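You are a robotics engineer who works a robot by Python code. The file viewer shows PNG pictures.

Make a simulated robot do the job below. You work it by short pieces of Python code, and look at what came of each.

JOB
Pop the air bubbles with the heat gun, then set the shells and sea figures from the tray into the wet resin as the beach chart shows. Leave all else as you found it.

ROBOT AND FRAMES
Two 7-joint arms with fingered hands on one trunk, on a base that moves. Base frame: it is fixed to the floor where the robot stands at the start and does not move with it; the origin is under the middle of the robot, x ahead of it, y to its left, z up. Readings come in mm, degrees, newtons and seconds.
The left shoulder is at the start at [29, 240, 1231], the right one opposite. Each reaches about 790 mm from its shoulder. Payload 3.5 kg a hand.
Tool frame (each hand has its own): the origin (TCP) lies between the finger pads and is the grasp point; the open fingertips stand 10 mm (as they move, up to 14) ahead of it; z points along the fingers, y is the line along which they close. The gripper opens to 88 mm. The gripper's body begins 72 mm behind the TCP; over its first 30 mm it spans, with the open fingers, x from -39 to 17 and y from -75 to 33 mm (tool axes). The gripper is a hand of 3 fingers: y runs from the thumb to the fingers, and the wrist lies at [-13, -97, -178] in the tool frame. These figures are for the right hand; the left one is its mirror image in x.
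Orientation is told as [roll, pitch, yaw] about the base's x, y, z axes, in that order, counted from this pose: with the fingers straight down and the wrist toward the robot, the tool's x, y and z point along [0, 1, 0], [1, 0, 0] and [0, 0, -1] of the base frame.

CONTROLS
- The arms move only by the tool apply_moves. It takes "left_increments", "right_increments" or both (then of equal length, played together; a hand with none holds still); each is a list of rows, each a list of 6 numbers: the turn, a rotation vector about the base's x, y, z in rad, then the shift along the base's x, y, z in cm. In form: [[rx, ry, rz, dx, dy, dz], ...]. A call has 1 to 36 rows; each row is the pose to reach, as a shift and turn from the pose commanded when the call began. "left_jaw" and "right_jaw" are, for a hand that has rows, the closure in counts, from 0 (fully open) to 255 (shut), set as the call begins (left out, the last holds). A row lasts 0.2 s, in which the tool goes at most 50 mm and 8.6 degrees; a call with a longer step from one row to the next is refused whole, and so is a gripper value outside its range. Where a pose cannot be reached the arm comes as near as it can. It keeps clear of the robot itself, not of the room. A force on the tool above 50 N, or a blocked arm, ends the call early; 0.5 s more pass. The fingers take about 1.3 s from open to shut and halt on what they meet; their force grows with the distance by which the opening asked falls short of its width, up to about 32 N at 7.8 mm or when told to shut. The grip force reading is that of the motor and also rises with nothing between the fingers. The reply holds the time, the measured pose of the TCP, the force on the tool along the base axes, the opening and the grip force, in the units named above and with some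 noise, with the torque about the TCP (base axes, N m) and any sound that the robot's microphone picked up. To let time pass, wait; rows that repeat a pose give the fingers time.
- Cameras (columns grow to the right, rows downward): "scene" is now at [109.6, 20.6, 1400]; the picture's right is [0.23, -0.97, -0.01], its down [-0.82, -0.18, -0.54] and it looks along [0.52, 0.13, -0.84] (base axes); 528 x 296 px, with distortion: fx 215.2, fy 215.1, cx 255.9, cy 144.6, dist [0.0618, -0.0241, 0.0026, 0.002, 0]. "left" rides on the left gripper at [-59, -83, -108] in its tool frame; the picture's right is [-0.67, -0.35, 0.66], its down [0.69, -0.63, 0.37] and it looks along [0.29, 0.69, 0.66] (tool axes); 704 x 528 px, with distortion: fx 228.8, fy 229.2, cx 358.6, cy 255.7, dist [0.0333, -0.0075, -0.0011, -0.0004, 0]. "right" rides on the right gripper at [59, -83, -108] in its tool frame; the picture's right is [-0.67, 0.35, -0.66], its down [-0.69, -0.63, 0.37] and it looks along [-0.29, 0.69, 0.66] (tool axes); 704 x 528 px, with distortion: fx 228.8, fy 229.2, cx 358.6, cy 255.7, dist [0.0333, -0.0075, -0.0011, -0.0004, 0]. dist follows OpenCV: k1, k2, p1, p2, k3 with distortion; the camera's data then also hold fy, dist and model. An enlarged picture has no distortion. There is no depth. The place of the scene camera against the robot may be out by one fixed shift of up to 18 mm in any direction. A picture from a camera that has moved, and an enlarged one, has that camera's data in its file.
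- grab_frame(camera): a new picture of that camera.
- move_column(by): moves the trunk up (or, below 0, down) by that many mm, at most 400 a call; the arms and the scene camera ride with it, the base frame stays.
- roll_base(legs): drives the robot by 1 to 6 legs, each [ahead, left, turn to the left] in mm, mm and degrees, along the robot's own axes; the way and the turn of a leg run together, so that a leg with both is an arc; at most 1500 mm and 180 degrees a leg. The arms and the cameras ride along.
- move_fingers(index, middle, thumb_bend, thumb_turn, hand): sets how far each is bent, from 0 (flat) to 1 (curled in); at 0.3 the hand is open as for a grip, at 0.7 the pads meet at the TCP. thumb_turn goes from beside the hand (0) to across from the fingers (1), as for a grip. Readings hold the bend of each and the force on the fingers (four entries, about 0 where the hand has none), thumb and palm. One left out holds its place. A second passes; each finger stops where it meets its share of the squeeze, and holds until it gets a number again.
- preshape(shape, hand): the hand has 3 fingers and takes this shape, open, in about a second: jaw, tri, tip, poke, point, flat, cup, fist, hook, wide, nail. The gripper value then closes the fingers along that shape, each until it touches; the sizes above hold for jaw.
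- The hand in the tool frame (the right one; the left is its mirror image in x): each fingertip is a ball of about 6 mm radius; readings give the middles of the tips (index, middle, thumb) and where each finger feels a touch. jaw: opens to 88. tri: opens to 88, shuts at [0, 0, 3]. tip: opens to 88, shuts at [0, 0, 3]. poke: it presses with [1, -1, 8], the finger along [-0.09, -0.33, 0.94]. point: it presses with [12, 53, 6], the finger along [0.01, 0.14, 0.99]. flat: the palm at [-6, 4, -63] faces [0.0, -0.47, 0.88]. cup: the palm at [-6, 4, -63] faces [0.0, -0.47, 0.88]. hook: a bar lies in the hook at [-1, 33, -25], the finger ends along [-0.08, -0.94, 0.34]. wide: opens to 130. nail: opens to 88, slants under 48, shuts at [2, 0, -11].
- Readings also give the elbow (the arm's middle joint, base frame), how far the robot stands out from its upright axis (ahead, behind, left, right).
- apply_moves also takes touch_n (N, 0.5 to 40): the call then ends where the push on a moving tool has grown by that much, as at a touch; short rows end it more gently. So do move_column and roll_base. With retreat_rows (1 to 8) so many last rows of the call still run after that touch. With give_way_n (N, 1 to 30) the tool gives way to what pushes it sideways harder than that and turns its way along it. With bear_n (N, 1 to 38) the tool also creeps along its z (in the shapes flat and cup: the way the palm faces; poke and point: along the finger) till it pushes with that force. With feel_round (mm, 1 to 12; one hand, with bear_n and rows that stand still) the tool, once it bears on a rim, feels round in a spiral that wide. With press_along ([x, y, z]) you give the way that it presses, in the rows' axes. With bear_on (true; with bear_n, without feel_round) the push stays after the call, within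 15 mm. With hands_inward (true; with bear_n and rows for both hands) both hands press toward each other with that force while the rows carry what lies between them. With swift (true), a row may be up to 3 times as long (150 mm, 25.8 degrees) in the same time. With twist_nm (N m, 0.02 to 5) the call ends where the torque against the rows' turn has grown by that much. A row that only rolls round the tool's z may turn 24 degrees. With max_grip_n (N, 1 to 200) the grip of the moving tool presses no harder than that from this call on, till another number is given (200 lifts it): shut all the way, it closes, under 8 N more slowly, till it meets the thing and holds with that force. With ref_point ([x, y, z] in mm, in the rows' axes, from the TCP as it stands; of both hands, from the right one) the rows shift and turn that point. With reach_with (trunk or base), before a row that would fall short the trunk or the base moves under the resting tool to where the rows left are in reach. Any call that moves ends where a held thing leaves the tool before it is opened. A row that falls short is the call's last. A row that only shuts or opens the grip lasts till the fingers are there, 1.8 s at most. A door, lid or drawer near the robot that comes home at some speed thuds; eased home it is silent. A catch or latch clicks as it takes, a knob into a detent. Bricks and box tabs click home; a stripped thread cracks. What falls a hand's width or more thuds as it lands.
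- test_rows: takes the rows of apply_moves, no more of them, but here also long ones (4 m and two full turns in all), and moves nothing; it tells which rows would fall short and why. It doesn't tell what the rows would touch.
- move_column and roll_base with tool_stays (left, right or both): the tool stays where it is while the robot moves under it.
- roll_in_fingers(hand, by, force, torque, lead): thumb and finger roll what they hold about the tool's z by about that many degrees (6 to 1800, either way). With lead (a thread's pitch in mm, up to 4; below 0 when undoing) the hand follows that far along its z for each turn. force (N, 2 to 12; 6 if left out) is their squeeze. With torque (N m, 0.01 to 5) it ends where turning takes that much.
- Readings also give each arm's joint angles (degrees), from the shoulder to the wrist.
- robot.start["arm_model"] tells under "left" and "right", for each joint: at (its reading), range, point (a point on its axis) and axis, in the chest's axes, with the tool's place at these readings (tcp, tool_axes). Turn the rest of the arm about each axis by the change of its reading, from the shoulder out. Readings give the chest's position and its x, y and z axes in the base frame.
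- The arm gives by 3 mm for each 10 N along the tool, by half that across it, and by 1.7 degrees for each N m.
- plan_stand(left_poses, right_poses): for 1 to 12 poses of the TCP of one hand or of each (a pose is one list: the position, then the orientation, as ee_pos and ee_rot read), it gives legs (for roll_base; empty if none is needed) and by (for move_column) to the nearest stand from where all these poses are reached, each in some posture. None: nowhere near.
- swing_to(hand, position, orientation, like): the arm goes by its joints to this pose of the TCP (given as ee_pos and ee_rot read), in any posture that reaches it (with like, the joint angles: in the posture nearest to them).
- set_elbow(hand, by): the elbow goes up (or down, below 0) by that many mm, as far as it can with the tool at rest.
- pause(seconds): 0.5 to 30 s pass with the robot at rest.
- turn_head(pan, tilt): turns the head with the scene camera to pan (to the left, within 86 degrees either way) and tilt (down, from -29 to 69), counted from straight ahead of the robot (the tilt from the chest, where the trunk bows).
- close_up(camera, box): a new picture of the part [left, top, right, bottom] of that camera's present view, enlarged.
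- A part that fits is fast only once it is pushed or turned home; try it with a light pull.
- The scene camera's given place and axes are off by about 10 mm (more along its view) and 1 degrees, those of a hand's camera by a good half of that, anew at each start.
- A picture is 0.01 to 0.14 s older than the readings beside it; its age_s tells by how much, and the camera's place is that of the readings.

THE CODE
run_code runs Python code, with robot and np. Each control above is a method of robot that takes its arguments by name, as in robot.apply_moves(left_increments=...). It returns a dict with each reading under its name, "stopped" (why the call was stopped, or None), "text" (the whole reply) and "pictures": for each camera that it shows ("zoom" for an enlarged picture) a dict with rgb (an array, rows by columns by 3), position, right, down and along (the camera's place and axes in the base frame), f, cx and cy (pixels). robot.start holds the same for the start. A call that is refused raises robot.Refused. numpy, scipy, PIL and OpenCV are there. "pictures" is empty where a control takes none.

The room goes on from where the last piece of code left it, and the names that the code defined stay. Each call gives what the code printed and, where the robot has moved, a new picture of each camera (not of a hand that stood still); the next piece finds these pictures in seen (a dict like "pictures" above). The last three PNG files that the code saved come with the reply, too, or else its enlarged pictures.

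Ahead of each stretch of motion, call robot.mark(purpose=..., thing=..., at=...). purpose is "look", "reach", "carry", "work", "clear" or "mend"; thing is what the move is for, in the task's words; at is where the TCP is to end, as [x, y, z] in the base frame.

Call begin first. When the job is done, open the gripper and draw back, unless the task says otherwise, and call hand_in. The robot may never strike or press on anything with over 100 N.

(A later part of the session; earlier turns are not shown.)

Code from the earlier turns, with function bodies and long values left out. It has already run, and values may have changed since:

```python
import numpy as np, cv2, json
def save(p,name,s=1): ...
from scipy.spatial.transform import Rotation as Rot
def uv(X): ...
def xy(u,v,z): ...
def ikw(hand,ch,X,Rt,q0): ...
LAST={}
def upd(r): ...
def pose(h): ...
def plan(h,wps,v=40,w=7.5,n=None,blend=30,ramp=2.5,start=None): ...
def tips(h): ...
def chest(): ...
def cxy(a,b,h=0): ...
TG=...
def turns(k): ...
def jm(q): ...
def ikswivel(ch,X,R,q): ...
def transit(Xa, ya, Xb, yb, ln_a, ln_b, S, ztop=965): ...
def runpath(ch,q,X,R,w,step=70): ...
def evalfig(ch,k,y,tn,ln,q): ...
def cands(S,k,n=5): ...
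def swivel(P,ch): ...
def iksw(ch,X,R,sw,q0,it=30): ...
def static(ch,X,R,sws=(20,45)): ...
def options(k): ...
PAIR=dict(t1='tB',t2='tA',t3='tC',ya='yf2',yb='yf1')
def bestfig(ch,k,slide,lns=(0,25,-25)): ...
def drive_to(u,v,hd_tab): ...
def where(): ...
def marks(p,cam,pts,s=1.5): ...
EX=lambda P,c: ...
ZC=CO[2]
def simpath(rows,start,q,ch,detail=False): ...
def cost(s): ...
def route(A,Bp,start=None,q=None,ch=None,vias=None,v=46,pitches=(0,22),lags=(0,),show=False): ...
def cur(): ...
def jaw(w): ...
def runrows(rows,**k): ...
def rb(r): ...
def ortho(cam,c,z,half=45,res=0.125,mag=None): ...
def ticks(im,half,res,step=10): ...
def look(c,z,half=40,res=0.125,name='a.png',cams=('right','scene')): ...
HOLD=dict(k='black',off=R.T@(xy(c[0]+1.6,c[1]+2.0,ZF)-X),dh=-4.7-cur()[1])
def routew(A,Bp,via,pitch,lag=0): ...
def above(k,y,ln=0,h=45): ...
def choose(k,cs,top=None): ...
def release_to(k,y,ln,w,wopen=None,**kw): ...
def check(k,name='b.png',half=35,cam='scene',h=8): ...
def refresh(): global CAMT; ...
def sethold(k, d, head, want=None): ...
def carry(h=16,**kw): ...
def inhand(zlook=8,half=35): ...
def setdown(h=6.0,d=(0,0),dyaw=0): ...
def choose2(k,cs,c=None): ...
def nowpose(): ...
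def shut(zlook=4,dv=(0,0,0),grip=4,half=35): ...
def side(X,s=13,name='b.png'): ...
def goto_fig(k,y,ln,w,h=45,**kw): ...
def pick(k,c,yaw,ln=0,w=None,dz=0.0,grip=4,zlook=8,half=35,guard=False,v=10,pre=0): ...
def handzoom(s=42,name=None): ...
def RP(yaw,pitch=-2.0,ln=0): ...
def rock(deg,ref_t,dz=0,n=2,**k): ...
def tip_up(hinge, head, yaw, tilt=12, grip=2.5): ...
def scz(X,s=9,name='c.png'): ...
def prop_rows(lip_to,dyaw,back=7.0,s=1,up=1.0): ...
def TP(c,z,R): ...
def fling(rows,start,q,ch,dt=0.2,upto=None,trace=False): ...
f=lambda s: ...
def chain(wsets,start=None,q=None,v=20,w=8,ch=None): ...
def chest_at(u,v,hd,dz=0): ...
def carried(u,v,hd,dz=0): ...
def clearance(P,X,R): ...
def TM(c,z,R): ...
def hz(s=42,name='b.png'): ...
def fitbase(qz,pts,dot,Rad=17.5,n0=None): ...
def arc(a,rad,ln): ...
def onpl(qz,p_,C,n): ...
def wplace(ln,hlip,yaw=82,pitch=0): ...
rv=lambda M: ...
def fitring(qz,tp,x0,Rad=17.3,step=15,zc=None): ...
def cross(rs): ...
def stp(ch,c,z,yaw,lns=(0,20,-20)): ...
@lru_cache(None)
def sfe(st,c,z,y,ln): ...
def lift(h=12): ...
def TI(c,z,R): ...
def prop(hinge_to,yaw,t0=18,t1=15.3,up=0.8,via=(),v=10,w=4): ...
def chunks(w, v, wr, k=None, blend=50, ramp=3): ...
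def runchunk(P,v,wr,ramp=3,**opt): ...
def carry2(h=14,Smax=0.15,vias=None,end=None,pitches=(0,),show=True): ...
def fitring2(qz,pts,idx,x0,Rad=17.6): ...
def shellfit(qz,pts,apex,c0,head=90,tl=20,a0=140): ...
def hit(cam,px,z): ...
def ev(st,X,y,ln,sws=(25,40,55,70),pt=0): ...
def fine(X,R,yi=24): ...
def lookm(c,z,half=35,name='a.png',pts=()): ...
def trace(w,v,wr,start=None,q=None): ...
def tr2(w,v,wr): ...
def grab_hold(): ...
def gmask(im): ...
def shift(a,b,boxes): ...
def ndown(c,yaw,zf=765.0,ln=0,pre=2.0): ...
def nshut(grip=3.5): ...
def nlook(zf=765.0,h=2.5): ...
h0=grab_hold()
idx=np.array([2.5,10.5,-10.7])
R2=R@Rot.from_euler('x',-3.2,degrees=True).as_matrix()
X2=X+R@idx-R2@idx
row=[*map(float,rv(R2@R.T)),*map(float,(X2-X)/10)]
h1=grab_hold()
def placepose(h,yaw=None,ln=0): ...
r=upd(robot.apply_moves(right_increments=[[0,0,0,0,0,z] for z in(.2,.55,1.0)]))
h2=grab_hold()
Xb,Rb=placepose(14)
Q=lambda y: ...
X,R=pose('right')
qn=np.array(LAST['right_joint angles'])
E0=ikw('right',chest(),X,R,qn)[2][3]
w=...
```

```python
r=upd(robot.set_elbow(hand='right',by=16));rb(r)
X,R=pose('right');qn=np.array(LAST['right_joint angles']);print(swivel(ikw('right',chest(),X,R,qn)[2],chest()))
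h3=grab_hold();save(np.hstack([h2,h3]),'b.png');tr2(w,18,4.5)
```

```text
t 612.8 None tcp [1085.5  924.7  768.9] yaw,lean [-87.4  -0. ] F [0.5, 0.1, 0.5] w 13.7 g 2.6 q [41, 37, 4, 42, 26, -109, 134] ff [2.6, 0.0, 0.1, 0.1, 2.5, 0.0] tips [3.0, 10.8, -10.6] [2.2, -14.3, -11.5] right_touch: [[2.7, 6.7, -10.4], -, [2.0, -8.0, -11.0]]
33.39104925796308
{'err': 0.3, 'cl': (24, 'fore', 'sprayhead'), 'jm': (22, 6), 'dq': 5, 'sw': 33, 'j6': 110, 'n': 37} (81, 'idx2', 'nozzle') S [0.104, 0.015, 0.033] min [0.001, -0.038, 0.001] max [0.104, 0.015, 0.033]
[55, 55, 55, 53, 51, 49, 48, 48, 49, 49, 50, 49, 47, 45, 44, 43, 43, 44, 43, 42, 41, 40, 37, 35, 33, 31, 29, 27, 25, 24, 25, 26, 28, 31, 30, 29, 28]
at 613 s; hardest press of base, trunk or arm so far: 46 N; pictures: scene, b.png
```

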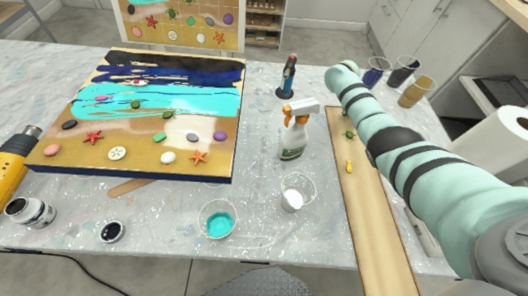

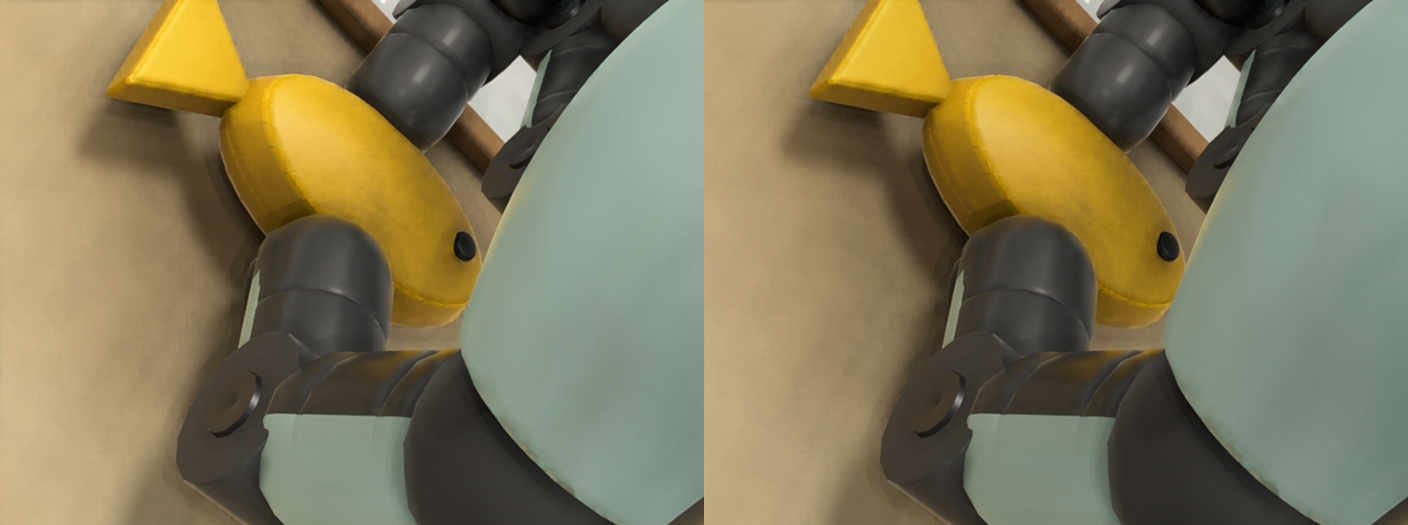

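```python
rows=trace(w,18.7,4.6);assert len(rows)<=36
r=runrows(rows);rb(r)
h4=grab_hold();save(np.hstack([h3,h4]),'c.png')
X,R=pose('right');c=uv(X+R@HOLD['off']);print(c,uv(cxy(379,198.4)))
check('ya',name='a.png',half=35,cam='right',h=c[2]-ZC+5);
```

```text
{'err': 0.2, 'cl': (24, 'fore', 'sprayhead'), 'jm': (22, 6), 'dq': 5, 'sw': 33, 'j6': 110, 'n': 36} (81, 'idx2', 'nozzle') S [0.107, 0.016, 0.034] min [0.001, -0.039, 0.001] max [0.107, 0.016, 0.034]
t 620.3 None tcp [626.2 802.5 879.3] yaw,lean [-1.1 -0. ] F [-0.3, 0.1, 0.6] w 13.6 g 3.2 q [47, 16, -29, 88, 38, -119, 103] ff [2.3, 0.0, 0.0, 0.0, 2.1, 0.0] tips [3.0, 10.8, -10.6] [2.2, -14.3, -11.5] right_touch: [[1.5, 6.9, -10.6], -, [2.1, -8.4, -11.1]]
[623.7 800.8 884.2] [622.4 800.9 870. ]
at 620 s; hardest press of base, trunk or arm so far: 46 N; pictures: scene, right, c.png, a.png
```

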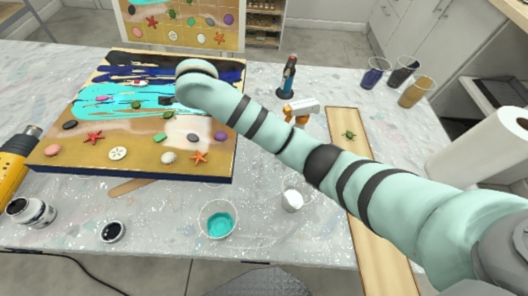

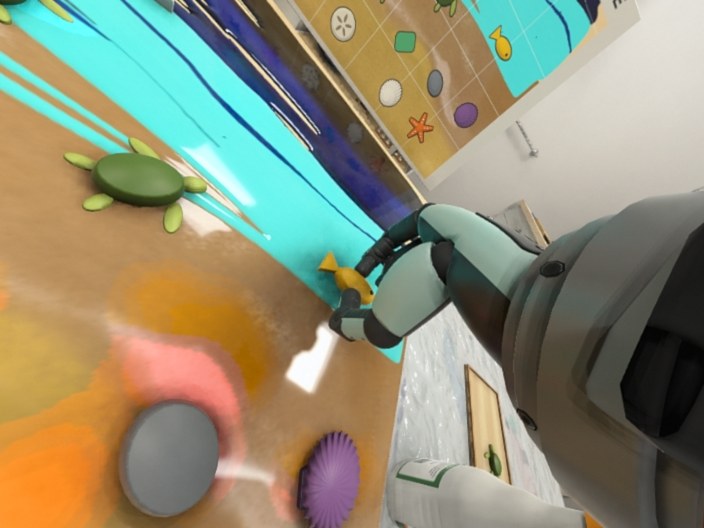

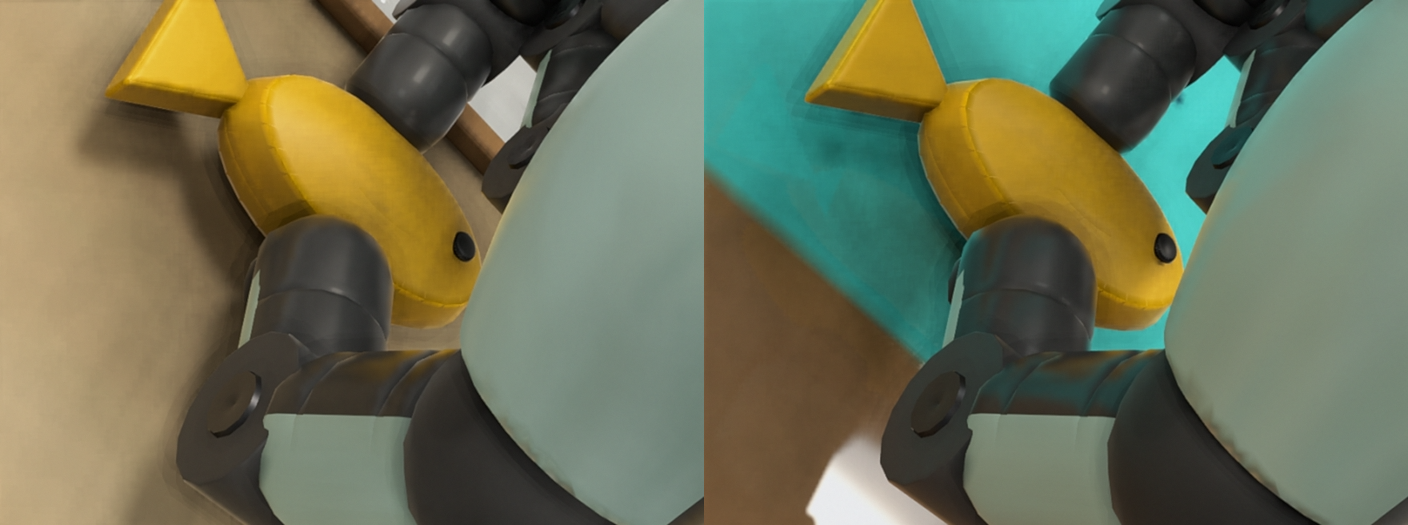

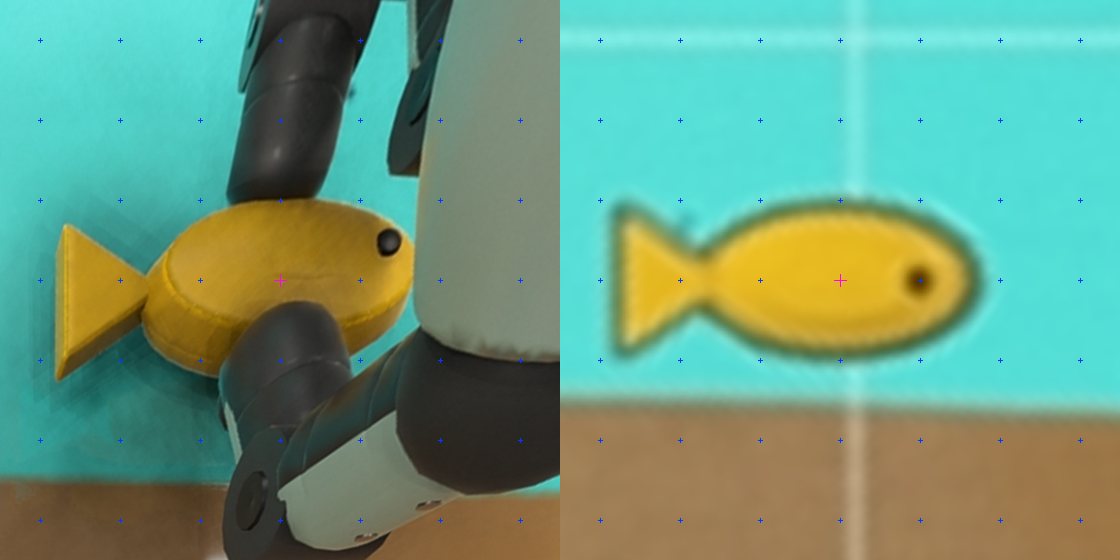

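```python
setdown(4.0,d=(0.6,0.3))
r=upd(robot.apply_moves(right_increments=[[0.]*6],right_jaw=jaw(29)));rb(r)
A=(pose('right')[0],-1,0);Rt=RP(94,-2.5);ct=(1060.9,833.6);Xh=xy(ct[0],ct[1],766+7.2+21)-Rt@np.array([1.0,-.6,-11.3])
b=route(A,(Xh,94,0),pitches=(0,12),lags=(-.6,0,.6));print(round(b[0]),f(b[2]),b[2]['q'].round(),b[3:])
print(robot.test_rows(right_increments=b[1])['text'][:300])
```

```text
t 622.0 None tcp [624.3 803.4 868.1] yaw,lean [-0.7  0.1] F [-0.4, 0.3, -0.3] w 13.6 g 2.9 q [46, 16, -30, 88, 37, -117, 103] ff [2.2, 0.0, 0.0, 0.0, 2.1, 0.1] tips [3.0, 10.8, -10.6] [2.2, -14.3, -11.5] right_touch: [[1.9, 7.3, -10.8], -, [1.5, -8.6, -11.6]]
bottom at [621.9 801.7   3. ]
t 623.4 None tcp [624.2 804.  867.6] yaw,lean [-0.6  0.1] F [0.5, -0.4, 0.0] w 29.0 g 0.0 q [46, 16, -30, 87, 37, -117, 103] ff [0.0, 0.0, 0.0, 0.0, 0.0, 0.0] tips [1.7, 20.3, -9.8] [0.9, -21.5, -12.2]
23 {'err': 0.3, 'cl': (32, 'upper', 'cup'), 'jm': (35, 4), 'dq': 15, 'sw': 42, 'j6': 91, 'n': 17} [  21.   48.   18.   52.  113. -115.  -60.] ((850, 880, 1015, 930), 12, 0)
every row is in reach
right fingertips at the last pose, as now bent (base frame): [[1045.0, -825.0, 794.0], [1060.0, -844.0, 824.0], [1057.0, -864.0, 796.0]]
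at 623 s; hardest press of base, trunk or arm so far: 46 N; pictures: scene, right
```

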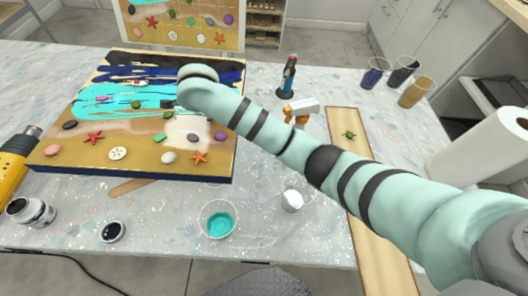

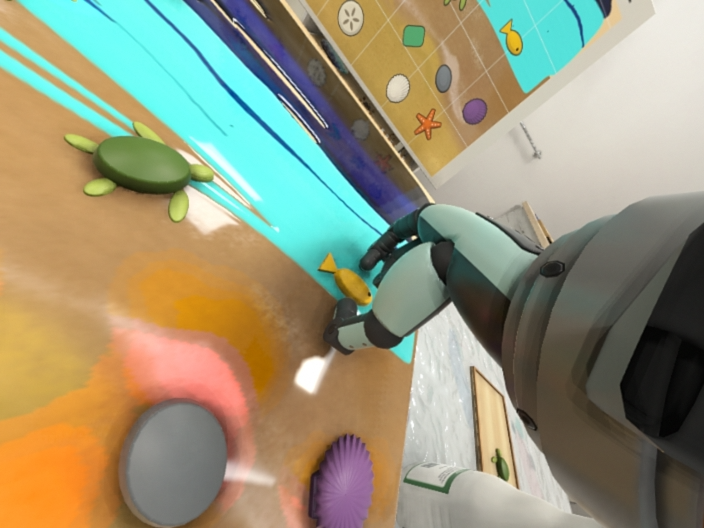

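```python
robot.mark(purpose='reach',thing='turtle',at=[float(x) for x in Xh-[0,0,21]])
r=runrows(b[1],right_jaw=jaw(34));rb(r)
T=tips('right');print([uv(t) for t in T],uv((T[0]+T[2])/2))
lookm((1060.5,838),768.5,pts=[(T[i],(255,0,0)) for i in(0,2)]+[(np.r_[T[i][:2],768.5],(255,255,0)) for i in(0,2)]);check('ya',half=35,h=5);
```

```text
t 627.3 None tcp [1061.2  834.9  783.4] yaw,lean [94.1 -0.2] F [-1.0, -0.5, 0.0] w 34.7 g 0.1 q [22, 46, 22, 52, 111, -119, -58] ff [0.1, 0.0, 0.1, 0.0, 0.0, 0.0] tips [0.5, 22.8, -9.3] [0.2, -24.1, -11.4]
[array([1038.5,  832.8,  792.7]), array([1063.7,  842.7,  823.9]), array([1085.3,  836.5,  794.8])] [1061.9  834.6  793.8]
at 627 s; hardest press of base, trunk or arm so far: 46 N; pictures: scene, right, a.png, b.png
```

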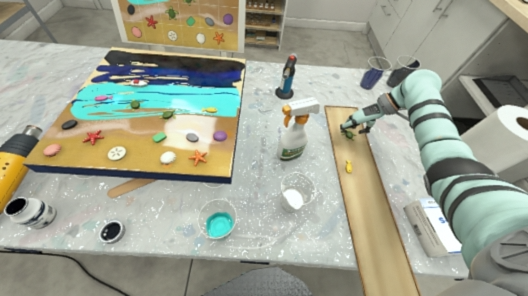

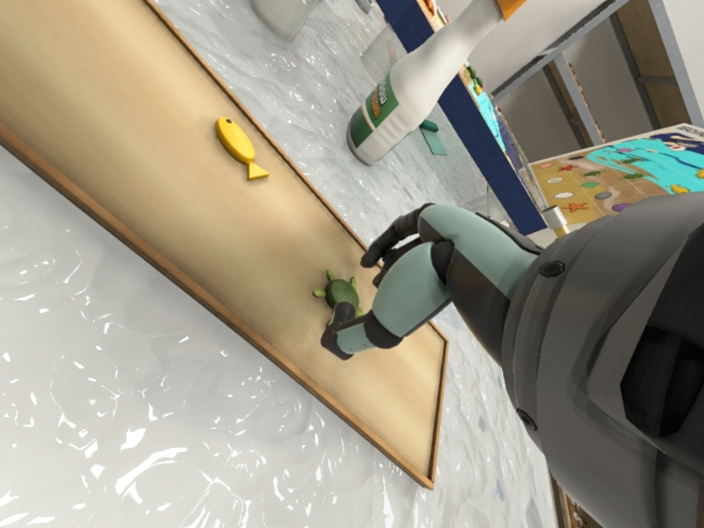

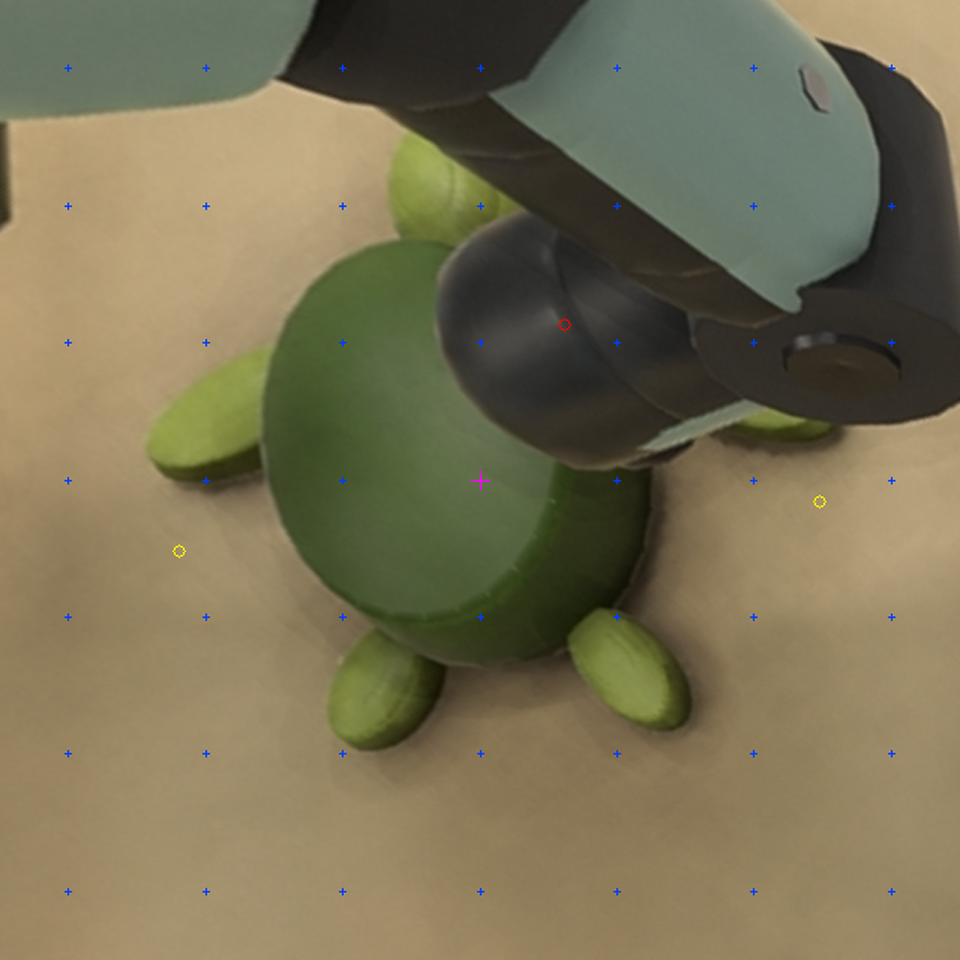

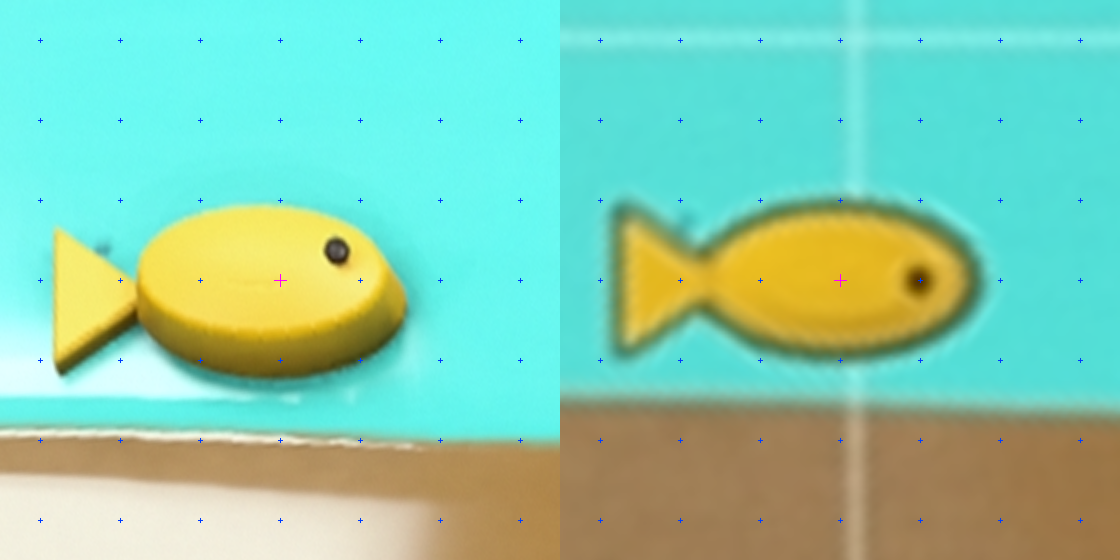

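```python
def ndown(c,yaw,zf=765.0,ln=0,pre=2.0,pt=-2.7):
    X,R=pose('right');Rt=RP(yaw,pt,ln);Xk=xy(c[0],c[1],zf+7.2)-Rt@np.array([1.0,-.6,-11.3])
    up=min(13,(X[2]-Xk[2])*.6)
    rows=plan('right',[(Xk+[0,0,up],Rt),(Xk+[0,0,pre],Rt)],v=7,w=5,blend=5,ramp=1.5)
    r=upd(robot.apply_moves(right_increments=rows+[rows[-1]]*2,bear_n=2.5));rb(r)
    T=tips('right');print([uv(t) for t in T],'mid',uv((T[0]+T[2])/2));return r
r=ndown((1061.7,834.8),94.7,zf=765.5)
m=nlook(zf=766)
```

```text
t 629.0 None tcp [1060.9  835.5  761.3] yaw,lean [94.6  0. ] F [-0.9, -1.6, 3.9] w 34.7 g 0.0 q [25, 45, 23, 43, 108, -117, -66] ff [0.1, 0.0, 0.0, 0.0, 4.2, 0.0] tips [0.5, 22.8, -9.3] [0.2, -24.1, -11.4] right_touch: [-, -, [-0.4, -22.7, -4.9]]
[array([1038.6,  833.2,  771.5]), array([1064.9,  843.3,  801.6]), array([1085.3,  837.3,  771.7])] mid [1062.   835.2  771.6]
mid [1062.   835.2  771.6]
at 629 s; hardest press of base, trunk or arm so far: 46 N; pictures: scene, right, a.png
```

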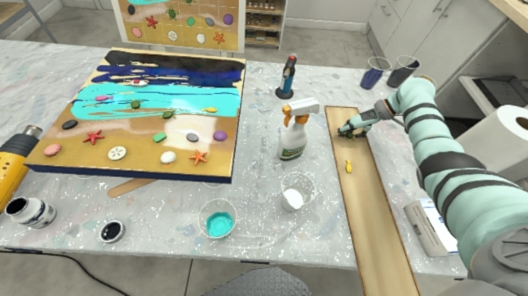

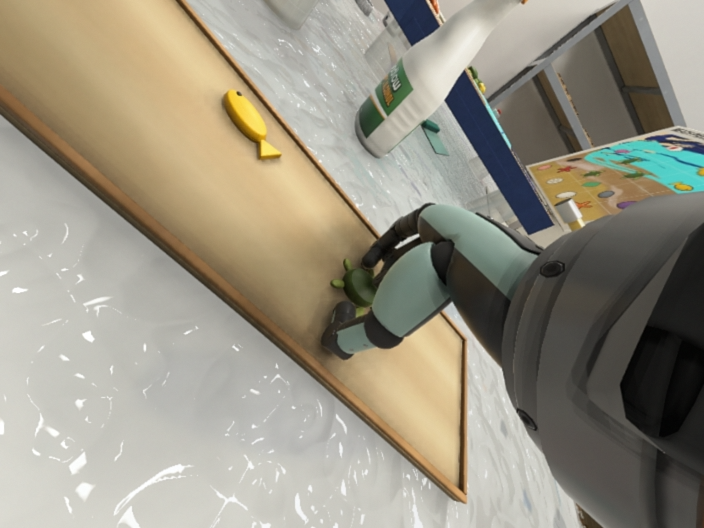

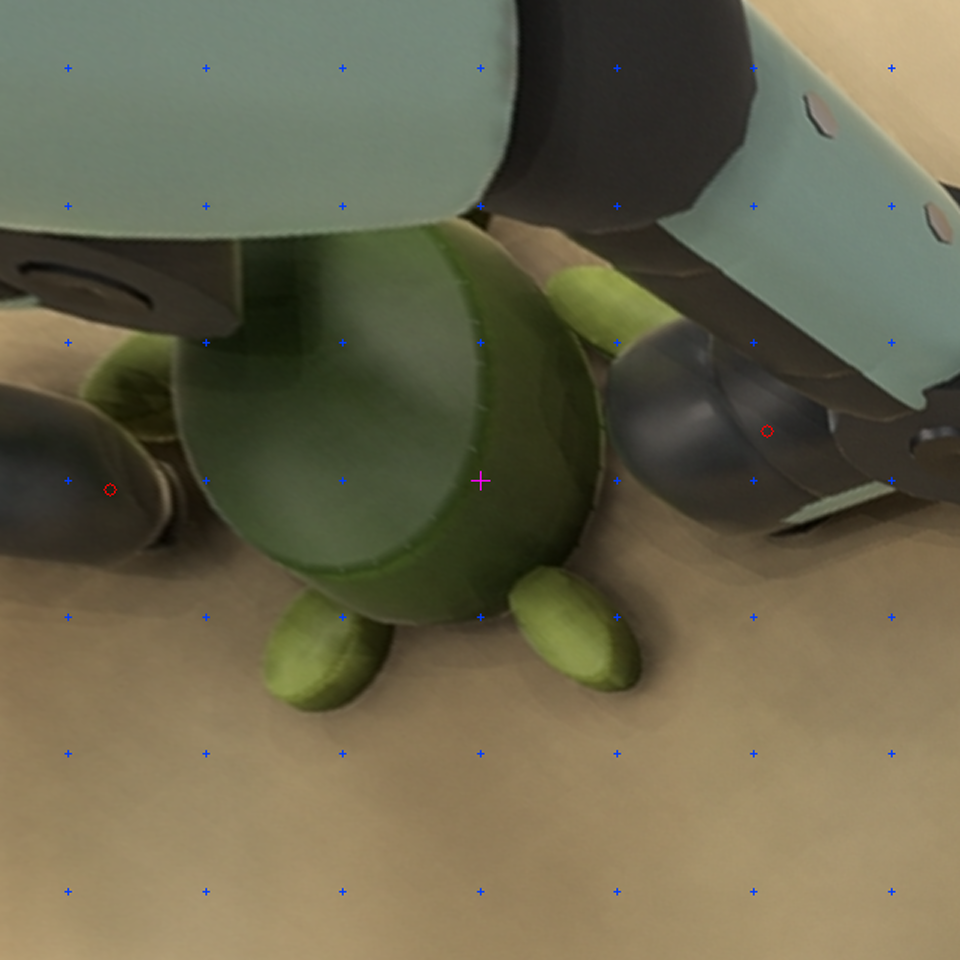

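```python
d=xy(0,0.8,0)/10
r=upd(robot.apply_moves(right_increments=[[0,0,0,float(d[0]),float(d[1]),0]]*2,right_jaw=255,max_grip_n=3.2,bear_n=3.5));rb(r)
for i in range(2):
    if min(r['right_finger forces'][0],r['right_finger forces'][4])>1.2 and r['right_grasp_force']>2.4: break
    r=upd(robot.pause(seconds=0.5));rb(r)
m=nlook(zf=766);h0=grab_hold();print([uv(t) for t in tips('right')])
X,R=pose('right')
HOLD.clear();HOLD.update(k='t2',off=R.T@(xy(m[0]-0.4,m[1]+4.6,765.8)-X),yaw=cur()[1]+90.4-94.7,ln=0,pt=-2.7);print(HOLD)
robot.mark(purpose='carry',thing='turtle',at=[float(x) for x in placepose(4)[0]])
r=upd(robot.apply_moves(right_increments=[[0,0,0,0,0,z] for z in(.2,.55,1.0)]));rb(r)
h1=grab_hold();save(np.hstack([h0,h1]),'b.png')
Xb,Rb=placepose(14);print(uv(Xb));Q=lambda y:RP(y,-2.7)
for vv,zt,ys in((860,1010,(90,90,90,90)),(860,1000,(65,40,40,70)),(900,975,(65,40,40,70)),(900,975,(50,15,20,60))):
    w=[(xy(1060,838,810),Q(92)),(xy(1010,vv+5,zt-45),Q(ys[0])),(xy(860,vv,zt),Q(ys[1])),(xy(650,(vv+730)/2,zt-25),Q(ys[2])),(Xb+xy(40,15,30),Q(ys[3]+(90-ys[3])*.6)),(Xb,Rb)]
    print(vv,zt,ys);tr2(w,16,4.5)
```

```text
t 630.5 None tcp [1062.8  836.6  761.4] yaw,lean [94.7  0. ] F [0.8, -0.7, 4.8] w 17.2 g 3.0 q [26, 46, 23, 42, 108, -117, -67] ff [4.4, 0.0, 0.1, 0.0, 7.0, 0.0] tips [2.1, 13.5, -10.5] [1.6, -16.7, -12.3] right_touch: [[0.6, 10.4, -8.2], -, [1.2, -14.0, -7.3]]
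mid [1065.1  834.9  772.7]
[array([1050. ,  833.4,  772.5]), array([1067.3,  844.5,  804.9]), array([1080.1,  836.4,  772.9])]
{'k': 't2', 'off': array([-2.8, -1.9, -4.5]), 'yaw': np.float64(90.40000000000002), 'ln': 0, 'pt': -2.7}
t 632.0 None tcp [1060.2  837.5  769.9] yaw,lean [94.7 -0.1] F [0.0, -0.3, -0.1] w 16.2 g 3.0 q [25, 46, 23, 45, 110, -118, -64] ff [3.7, 0.0, 0.0, 0.0, 3.7, 0.1] tips [2.1, 13.5, -10.5] [1.2, -17.8, -11.3] right_touch: [[0.5, 10.2, -7.8], -, [0.9, -12.3, -10.8]]
[440.9 712.1 879.6]
860 1010 (90, 90, 90, 90)
{'err': 0.3, 'cl': (24, 'fore', 'sprayhead'), 'jm': (26, 2), 'dq': 4, 'sw': 29, 'j6': 78, 'n': 54} (85, 'idx2', 'sprayhead') S [-0.145, -0.003, 0.032] min [-0.145, -0.021, -0.013] max [-0.001, -0.0, 0.034]
[58, 58, 58, 60, 63, 67, 72, 77, 82, 87, 93, 98, 105, 111, 108, 100, 92, 86, 82, 79, 79, 80, 80, 76, 73, 71, 71, 73, 74, 76, 77, 71, 64, 59, 54, 50, 46, 41, 37, 33, 29, 26, 24, 24, 26, 29, 34, 39, 45, 52, 60, 67, 73, 75]
860 1000 (65, 40, 40, 70)
{'err': 0.1, 'cl': (30, 'fore', 'sprayhead'), 'jm': (30, 2), 'dq': 5, 'sw': 38, 'j6': 74, 'n': 53} (92, 'idx2', 'sprayhead') S [-0.128, 0.014, 0.063] min [-0.128, -0.037, -0.002] max [-0.001, 0.014, 0.064]
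[58, 58, 58, 59, 60, 63, 68, 72, 77, 82, 88, 94, 100, 106, 111, 107, 101, 90, 80, 71, 64, 59, 55, 53, 53, 54, 56, 57, 59, 62, 67, 69, 65, 61, 57, 52, 48, 44, 40, 37, 34, 32, 31, 30, 31, 32, 35, 39, 44, 51, 58, 64, 67]
900 975 (65, 40, 40, 70)
{'err': 0.3, 'cl': (25, 'fore', 'sprayhead'), 'jm': (28, 2), 'dq': 5, 'sw': 34, 'j6': 76, 'n': 53} (82, 'idx2', 'nozzle') S [-0.093, 0.025, 0.081] min [-0.093, -0.025, -0.0] max [-0.001, 0.025, 0.082]
[58, 58, 58, 60, 63, 68, 73, 79, 84, 90, 97, 104, 111, 117, 115, 104, 95, 86, 80, 75, 71, 70, 69, 69, 68, 66, 64, 60, 55, 50, 47, 43, 40, 37, 34, 31, 29, 27, 26, 25, 25, 25, 26, 28, 30, 33, 37, 42, 48, 55, 62, 68, 70]
900 975 (50, 15, 20, 60)
{'err': 0.3, 'cl': (31, 'fore', 'sprayhead'), 'jm': (30, 2), 'dq': 7, 'sw': 38, 'j6': 74, 'n': 54} (81, 'idx2', 'nozzle') S [-0.046, 0.01, 0.129] min [-0.053, -0.038, 0.0] max [-0.001, 0.01, 0.129]
[58, 58, 58, 59, 61, 65, 70, 76, 81, 88, 94, 101, 103, 104, 103, 89, 77, 69, 64, 64, 68, 72, 70, 70, 69, 63, 58, 54, 50, 47, 44, 41, 38, 35, 33, 32, 32, 32, 32, 31, 31, 31, 31, 31, 32, 33, 34, 37, 40, 45, 51, 58, 64, 67]
at 632 s; hardest press of base, trunk or arm so far: 46 N; pictures: scene, right, a.png, b.png
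```

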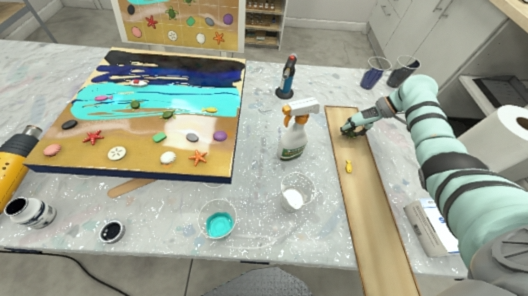

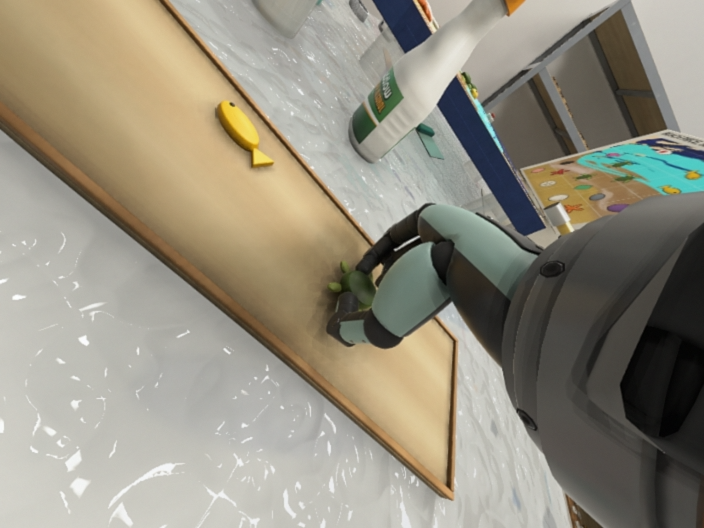

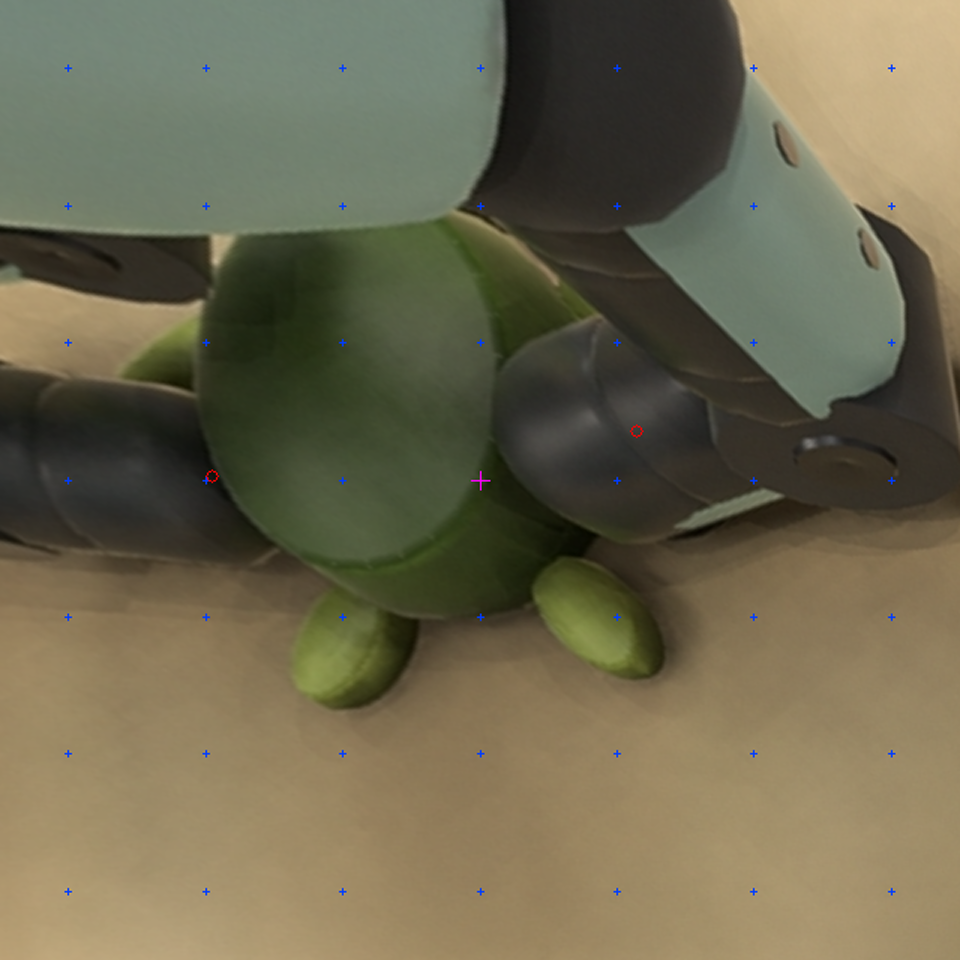

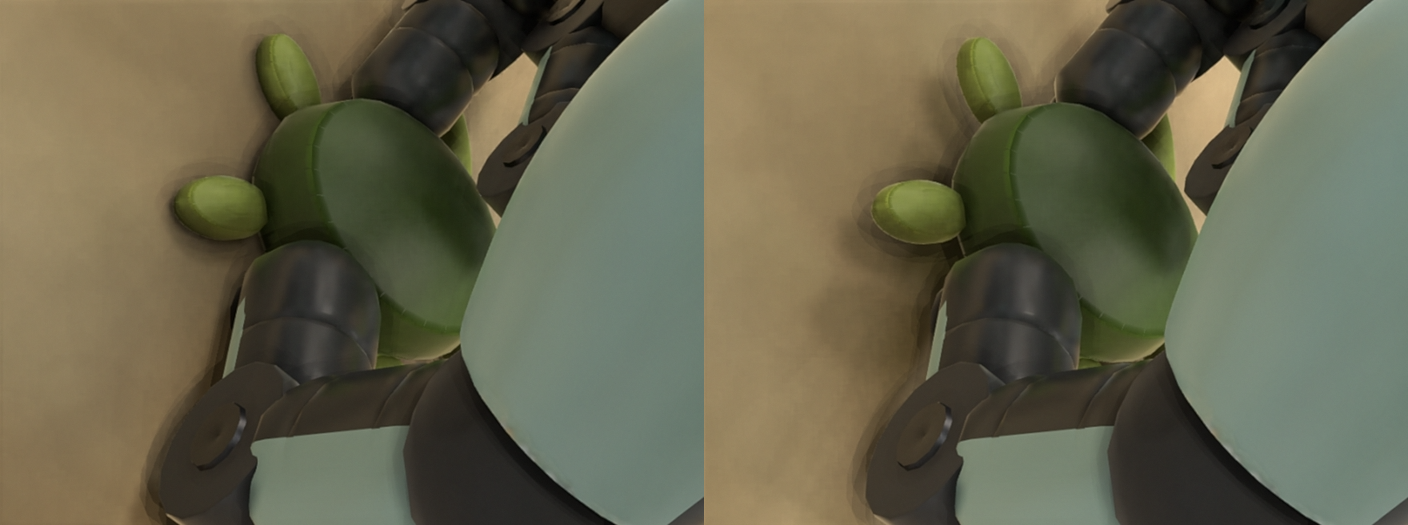

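```python
def trace2(w,v,wr,start,q,ch):
    rows=plan('right',w,v=v,w=wr,blend=45,ramp=3,start=start);s=simpath(rows,start,q,ch);S,tr=fling(rows,start,q,ch,trace=True)
    print(f(s),'S',S.round(3).tolist(),'min',tr.min(0).round(3).tolist(),'max',tr.max(0).round(3).tolist());return rows,s,S
X,R=pose('right');qn=np.array(LAST['right_joint angles']);ch0=chest()
for zup in(900,):
    wu=[(xy(1058,842,zup),Q(90))];rowsU,sU,SU=trace2(wu,16,4,(X,R),qn,ch0)
    for st in((655,235,29.5),(630,235,30)):
        ch1=chest_at(*st);X1=ch1[0]+ch1[1]@(ch0[1].T@(wu[0][0]-ch0[0]));R1=ch1[1]@ch0[1].T@wu[0][1];print(st,uv(X1),clearance(ikw('right',ch1,X1,R1,sU['q'])[2],X1,R1))
        for vv,zt,ys in((850,975,(90,90,90)),(860,975,(80,72,80)),(830,990,(85,80,85)),(880,960,(80,72,80))):
            w2=[(xy(850,vv,zt),Q(ys[0])),(xy(650,(vv+730)/2,zt-10),Q(ys[1])),(Xb+xy(45,15,35),Q(ys[2]+(90-ys[2])*.5)),(Xb,Rb)]
            print('  ',vv,zt,ys,end=' ');trace2(w2,11,3,(X1,R1),sU['q'],ch1)
```

```text
{'err': 0.3, 'cl': (58, 'cam', 'towel'), 'jm': (34, 4), 'dq': 4, 'sw': 43, 'j6': 118, 'n': 11} S [-0.035, -0.022, -0.009] min [-0.035, -0.022, -0.009] max [-0.0, -0.0, -0.0]
(655, 235, 29.5) [921.1 856.8 900. ] (np.float64(59.89745723203298), 'fing', 'spray')
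   850 975 (90, 90, 90) {'err': 0.3, 'cl': (11, 'fore', 'sprayhead'), 'jm': (33, 5), 'dq': 2, 'sw': 29, 'j6': 94, 'n': 53} S [-0.068, -0.011, 0.03] min [-0.068, -0.011, -0.006] max [-0.0, -0.0, 0.03]
   860 975 (80, 72, 80) {'err': 0.3, 'cl': (16, 'fore', 'sprayhead'), 'jm': (36, 4), 'dq': 2, 'sw': 31, 'j6': 92, 'n': 53} S [-0.069, -0.004, 0.033] min [-0.069, -0.006, -0.002] max [-0.0, -0.0, 0.033]
   830 990 (85, 80, 85) {'err': 0.3, 'cl': (16, 'fore', 'sprayhead'), 'jm': (33, 5), 'dq': 3, 'sw': 32, 'j6': 92, 'n': 54} S [-0.083, -0.013, 0.022] min [-0.083, -0.014, -0.011] max [-0.0, -0.0, 0.022]
   880 960 (80, 72, 80) {'err': 0.2, 'cl': (12, 'fore', 'sprayhead'), 'jm': (36, 5), 'dq': 2, 'sw': 30, 'j6': 93, 'n': 52} S [-0.059, -0.0, 0.04] min [-0.059, -0.004, 0.0] max [-0.0, -0.0, 0.04]
(630, 235, 30) [890.6 859.1 900. ] (np.float64(52.446773719512734), 'palm', 'sprayhead')
   850 975 (90, 90, 90) {'err': 0.3, 'cl': (13, 'fore', 'sprayhead'), 'jm': (31, 5), 'dq': 2, 'sw': 30, 'j6': 96, 'n': 51} S [-0.067, -0.015, 0.03] min [-0.067, -0.016, -0.008] max [-0.0, -0.0, 0.03]
   860 975 (80, 72, 80) {'err': 0.3, 'cl': (18, 'fore', 'sprayhead'), 'jm': (34, 4), 'dq': 3, 'sw': 32, 'j6': 94, 'n': 51} S [-0.07, -0.009, 0.032] min [-0.07, -0.009, -0.004] max [-0.0, -0.0, 0.032]
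   830 990 (85, 80, 85) {'err': 0.3, 'cl': (18, 'fore', 'sprayhead'), 'jm': (32, 5), 'dq': 3, 'sw': 33, 'j6': 94, 'n': 52} S [-0.082, -0.02, 0.023] min [-0.082, -0.021, -0.012] max [-0.0, -0.0, 0.023]
   880 960 (80, 72, 80) {'err': 0.2, 'cl': (15, 'fore', 'sprayhead'), 'jm': (36, 4), 'dq': 3, 'sw': 31, 'j6': 95, 'n': 50} S [-0.059, -0.003, 0.038] min [-0.059, -0.005, 0.0] max [-0.0, -0.0, 0.038]
at 632 s; hardest press of base, trunk or arm so far: 46 N; pictures: none, as the robot has not moved
```

```python
import itertools
best=[]
for vv,zt,y1,y2,v0 in itertools.product((880,920),(965,985),(85,65),(75,55),(0,)):
    w=[(xy(1058,842,805),Q(93)),(xy(1000,vv,zt-50),Q((y1+93)/2)),(xy(860,vv+5,zt),Q(y1)),(xy(650,(vv+735)/2,zt-12),Q(y2)),(Xb+xy(45,17,34),Q((y2+3*90)/4)),(Xb,Rb)]
    rows=plan('right',w,v=12.5,w=3,blend=45,ramp=3);s=simpath(rows,(X,R),qn,ch0);S,tr=fling(rows,(X,R),qn,ch0,trace=True)
    best.append((max(-tr[:,0].min()/.09,tr[:,2].max()/.07),(vv,zt,y1,y2),s['cl'],s['jm'],len(rows),S.round(3).tolist(),w))
best.sort(key=lambda t:t[0])
for b in best[:10]:print(round(b[0],2),*b[1:-1])
```

```text
0.86 (920, 965, 65, 55) (20, 'fore', 'sprayhead') (26, 2) 67 [-0.078, 0.025, 0.052]
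0.91 (920, 965, 65, 75) (16, 'fore', 'sprayhead') (25, 2) 67 [-0.082, 0.021, 0.044]
0.92 (920, 985, 65, 55) (25, 'fore', 'sprayhead') (27, 2) 69 [-0.083, 0.027, 0.048]
0.95 (920, 965, 85, 55) (20, 'fore', 'sprayhead') (25, 2) 67 [-0.086, 0.02, 0.062]
0.96 (920, 985, 65, 75) (21, 'fore', 'sprayhead') (25, 2) 69 [-0.087, 0.023, 0.041]
0.97 (880, 965, 85, 55) (22, 'fore', 'sprayhead') (26, 2) 65 [-0.087, 0.013, 0.052]
0.97 (920, 965, 85, 75) (16, 'fore', 'sprayhead') (24, 2) 67 [-0.088, 0.018, 0.049]
1.0 (880, 965, 65, 55) (23, 'fore', 'sprayhead') (26, 2) 65 [-0.09, 0.015, 0.045]
1.0 (920, 985, 85, 55) (25, 'fore', 'sprayhead') (26, 2) 69 [-0.09, 0.022, 0.058]
1.02 (920, 985, 85, 75) (21, 'fore', 'sprayhead') (25, 2) 69 [-0.092, 0.02, 0.046]
at 632 s; hardest press of base, trunk or arm so far: 46 N; pictures: none, as the robot has not moved
```

```python
w=[(xy(1058,842,805),Q(93)),(xy(1000,910,930),Q(79)),(xy(860,915,980),Q(65)),(xy(775,880,976),Q(60))]
rows=trace(w,12,3);assert len(rows)<=36
r=runrows(rows);rb(r)
h2=grab_hold();print(shift(h1,h2,[(160,170,255,250),(245,25,320,95)]));save(np.hstack([h1,h2]),'b.png')
```

```text
{'err': 0.2, 'cl': (58, 'cam', 'towel'), 'jm': (33, 4), 'dq': 3, 'sw': 36, 'j6': 102, 'n': 38} (82, 'idx2', 'nozzle') S [-0.048, -0.007, 0.023] min [-0.048, -0.009, -0.0] max [-0.0, -0.0, 0.023]
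Traceback (most recent call last):
  File "code311", line 2, in <module>
    rows=trace(w,12,3);assert len(rows)<=36
                              ^^^^^^^^^^^^^
AssertionError
at 632 s; hardest press of base, trunk or arm so far: 46 N; pictures: none, as the robot has not moved
```

```python
w=[(xy(1058,842,805),Q(93)),(xy(1000,910,930),Q(79)),(xy(870,915,980),Q(66)),(xy(805,892,978),Q(62))]
rows=trace(w,12,3);assert len(rows)<=36
r=runrows(rows);rb(r)
h2=grab_hold();print(shift(h1,h2,[(160,170,255,250),(245,25,320,95)]));save(np.hstack([h1,h2]),'b.png')
```

```text
{'err': 0.2, 'cl': (58, 'cam', 'towel'), 'jm': (33, 4), 'dq': 3, 'sw': 36, 'j6': 103, 'n': 35} (84, 'idx2', 'nozzle') S [-0.046, -0.008, 0.02] min [-0.046, -0.009, -0.0] max [-0.0, -0.0, 0.02]
t 639.9 None tcp [804.5 891.2 977.2] yaw,lean [61.7  0.2] F [-0.3, -0.4, -0.8] w 16.1 g 3.4 q [42, 44, 2, 86, 92, -102, 10] ff [3.6, 0.1, 0.0, 0.0, 3.6, 0.0] tips [2.1, 13.5, -10.5] [1.2, -17.8, -11.3] right_touch: [[0.7, 9.0, -7.8], -, [1.6, -12.6, -9.8]]
[[-2.1, 4.6, 439.9], [-1.9, 1.0, -14.3]]
at 640 s; hardest press of base, trunk or arm so far: 46 N; pictures: scene, right, b.png
```

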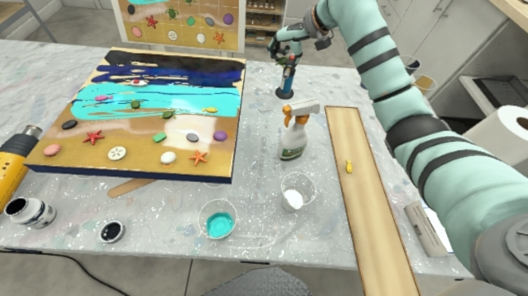

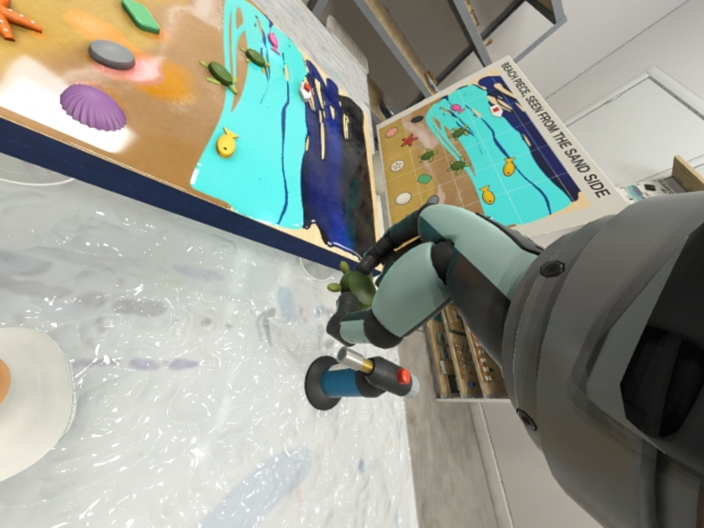

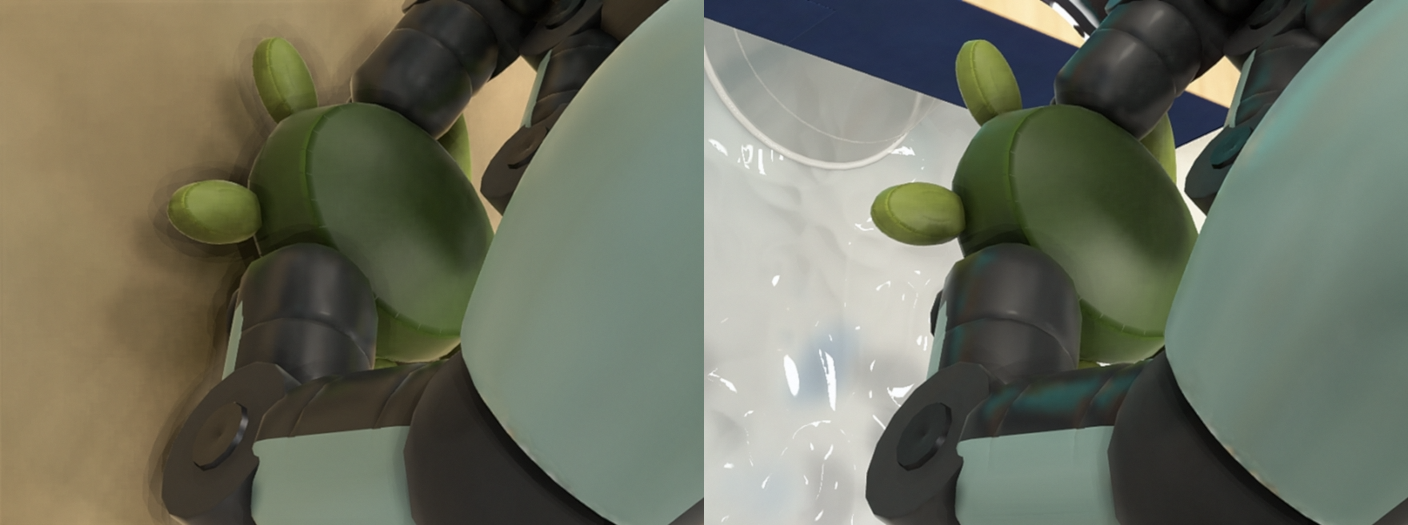

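```python
w=[(xy(650,820,968),Q(57)),(Xb+xy(45,17,36),Q(81)),(Xb,Rb)]
rows=trace(w,13.2,3);assert len(rows)<=36
r=runrows(rows);rb(r)
h3=grab_hold();save(np.hstack([h2,h3]),'c.png')
X,R=pose('right');c=uv(X+R@HOLD['off']);print(c,uv(cxy(199,113.6)))
check('t2',name='a.png',half=35,cam='right',h=c[2]-ZC+2.5);
```

```text
{'err': 0.3, 'cl': (24, 'fore', 'sprayhead'), 'jm': (27, 2), 'dq': 4, 'sw': 31, 'j6': 77, 'n': 35} (97, 'idx2', 'nozzle') S [-0.037, 0.033, 0.025] min [-0.037, 0.0, 0.0] max [-0.0, 0.033, 0.026]
t 647.2 None tcp [440.8 713.4 879.1] yaw,lean [90.5 -0.2] F [-0.3, -0.6, 0.4] w 16.1 g 2.9 q [65, 9, -37, 57, 77, -72, -3] ff [3.4, 0.0, 0.0, 0.0, 3.3, 0.1] tips [2.1, 13.5, -10.5] [1.2, -17.8, -11.3] right_touch: [[0.3, 8.0, -7.8], -, [0.4, -13.0, -10.8]]
[442.8 716.2 883.5] [443.  714.9 870. ]
at 647 s; hardest press of base, trunk or arm so far: 46 N; pictures: scene, right, c.png, a.png
```

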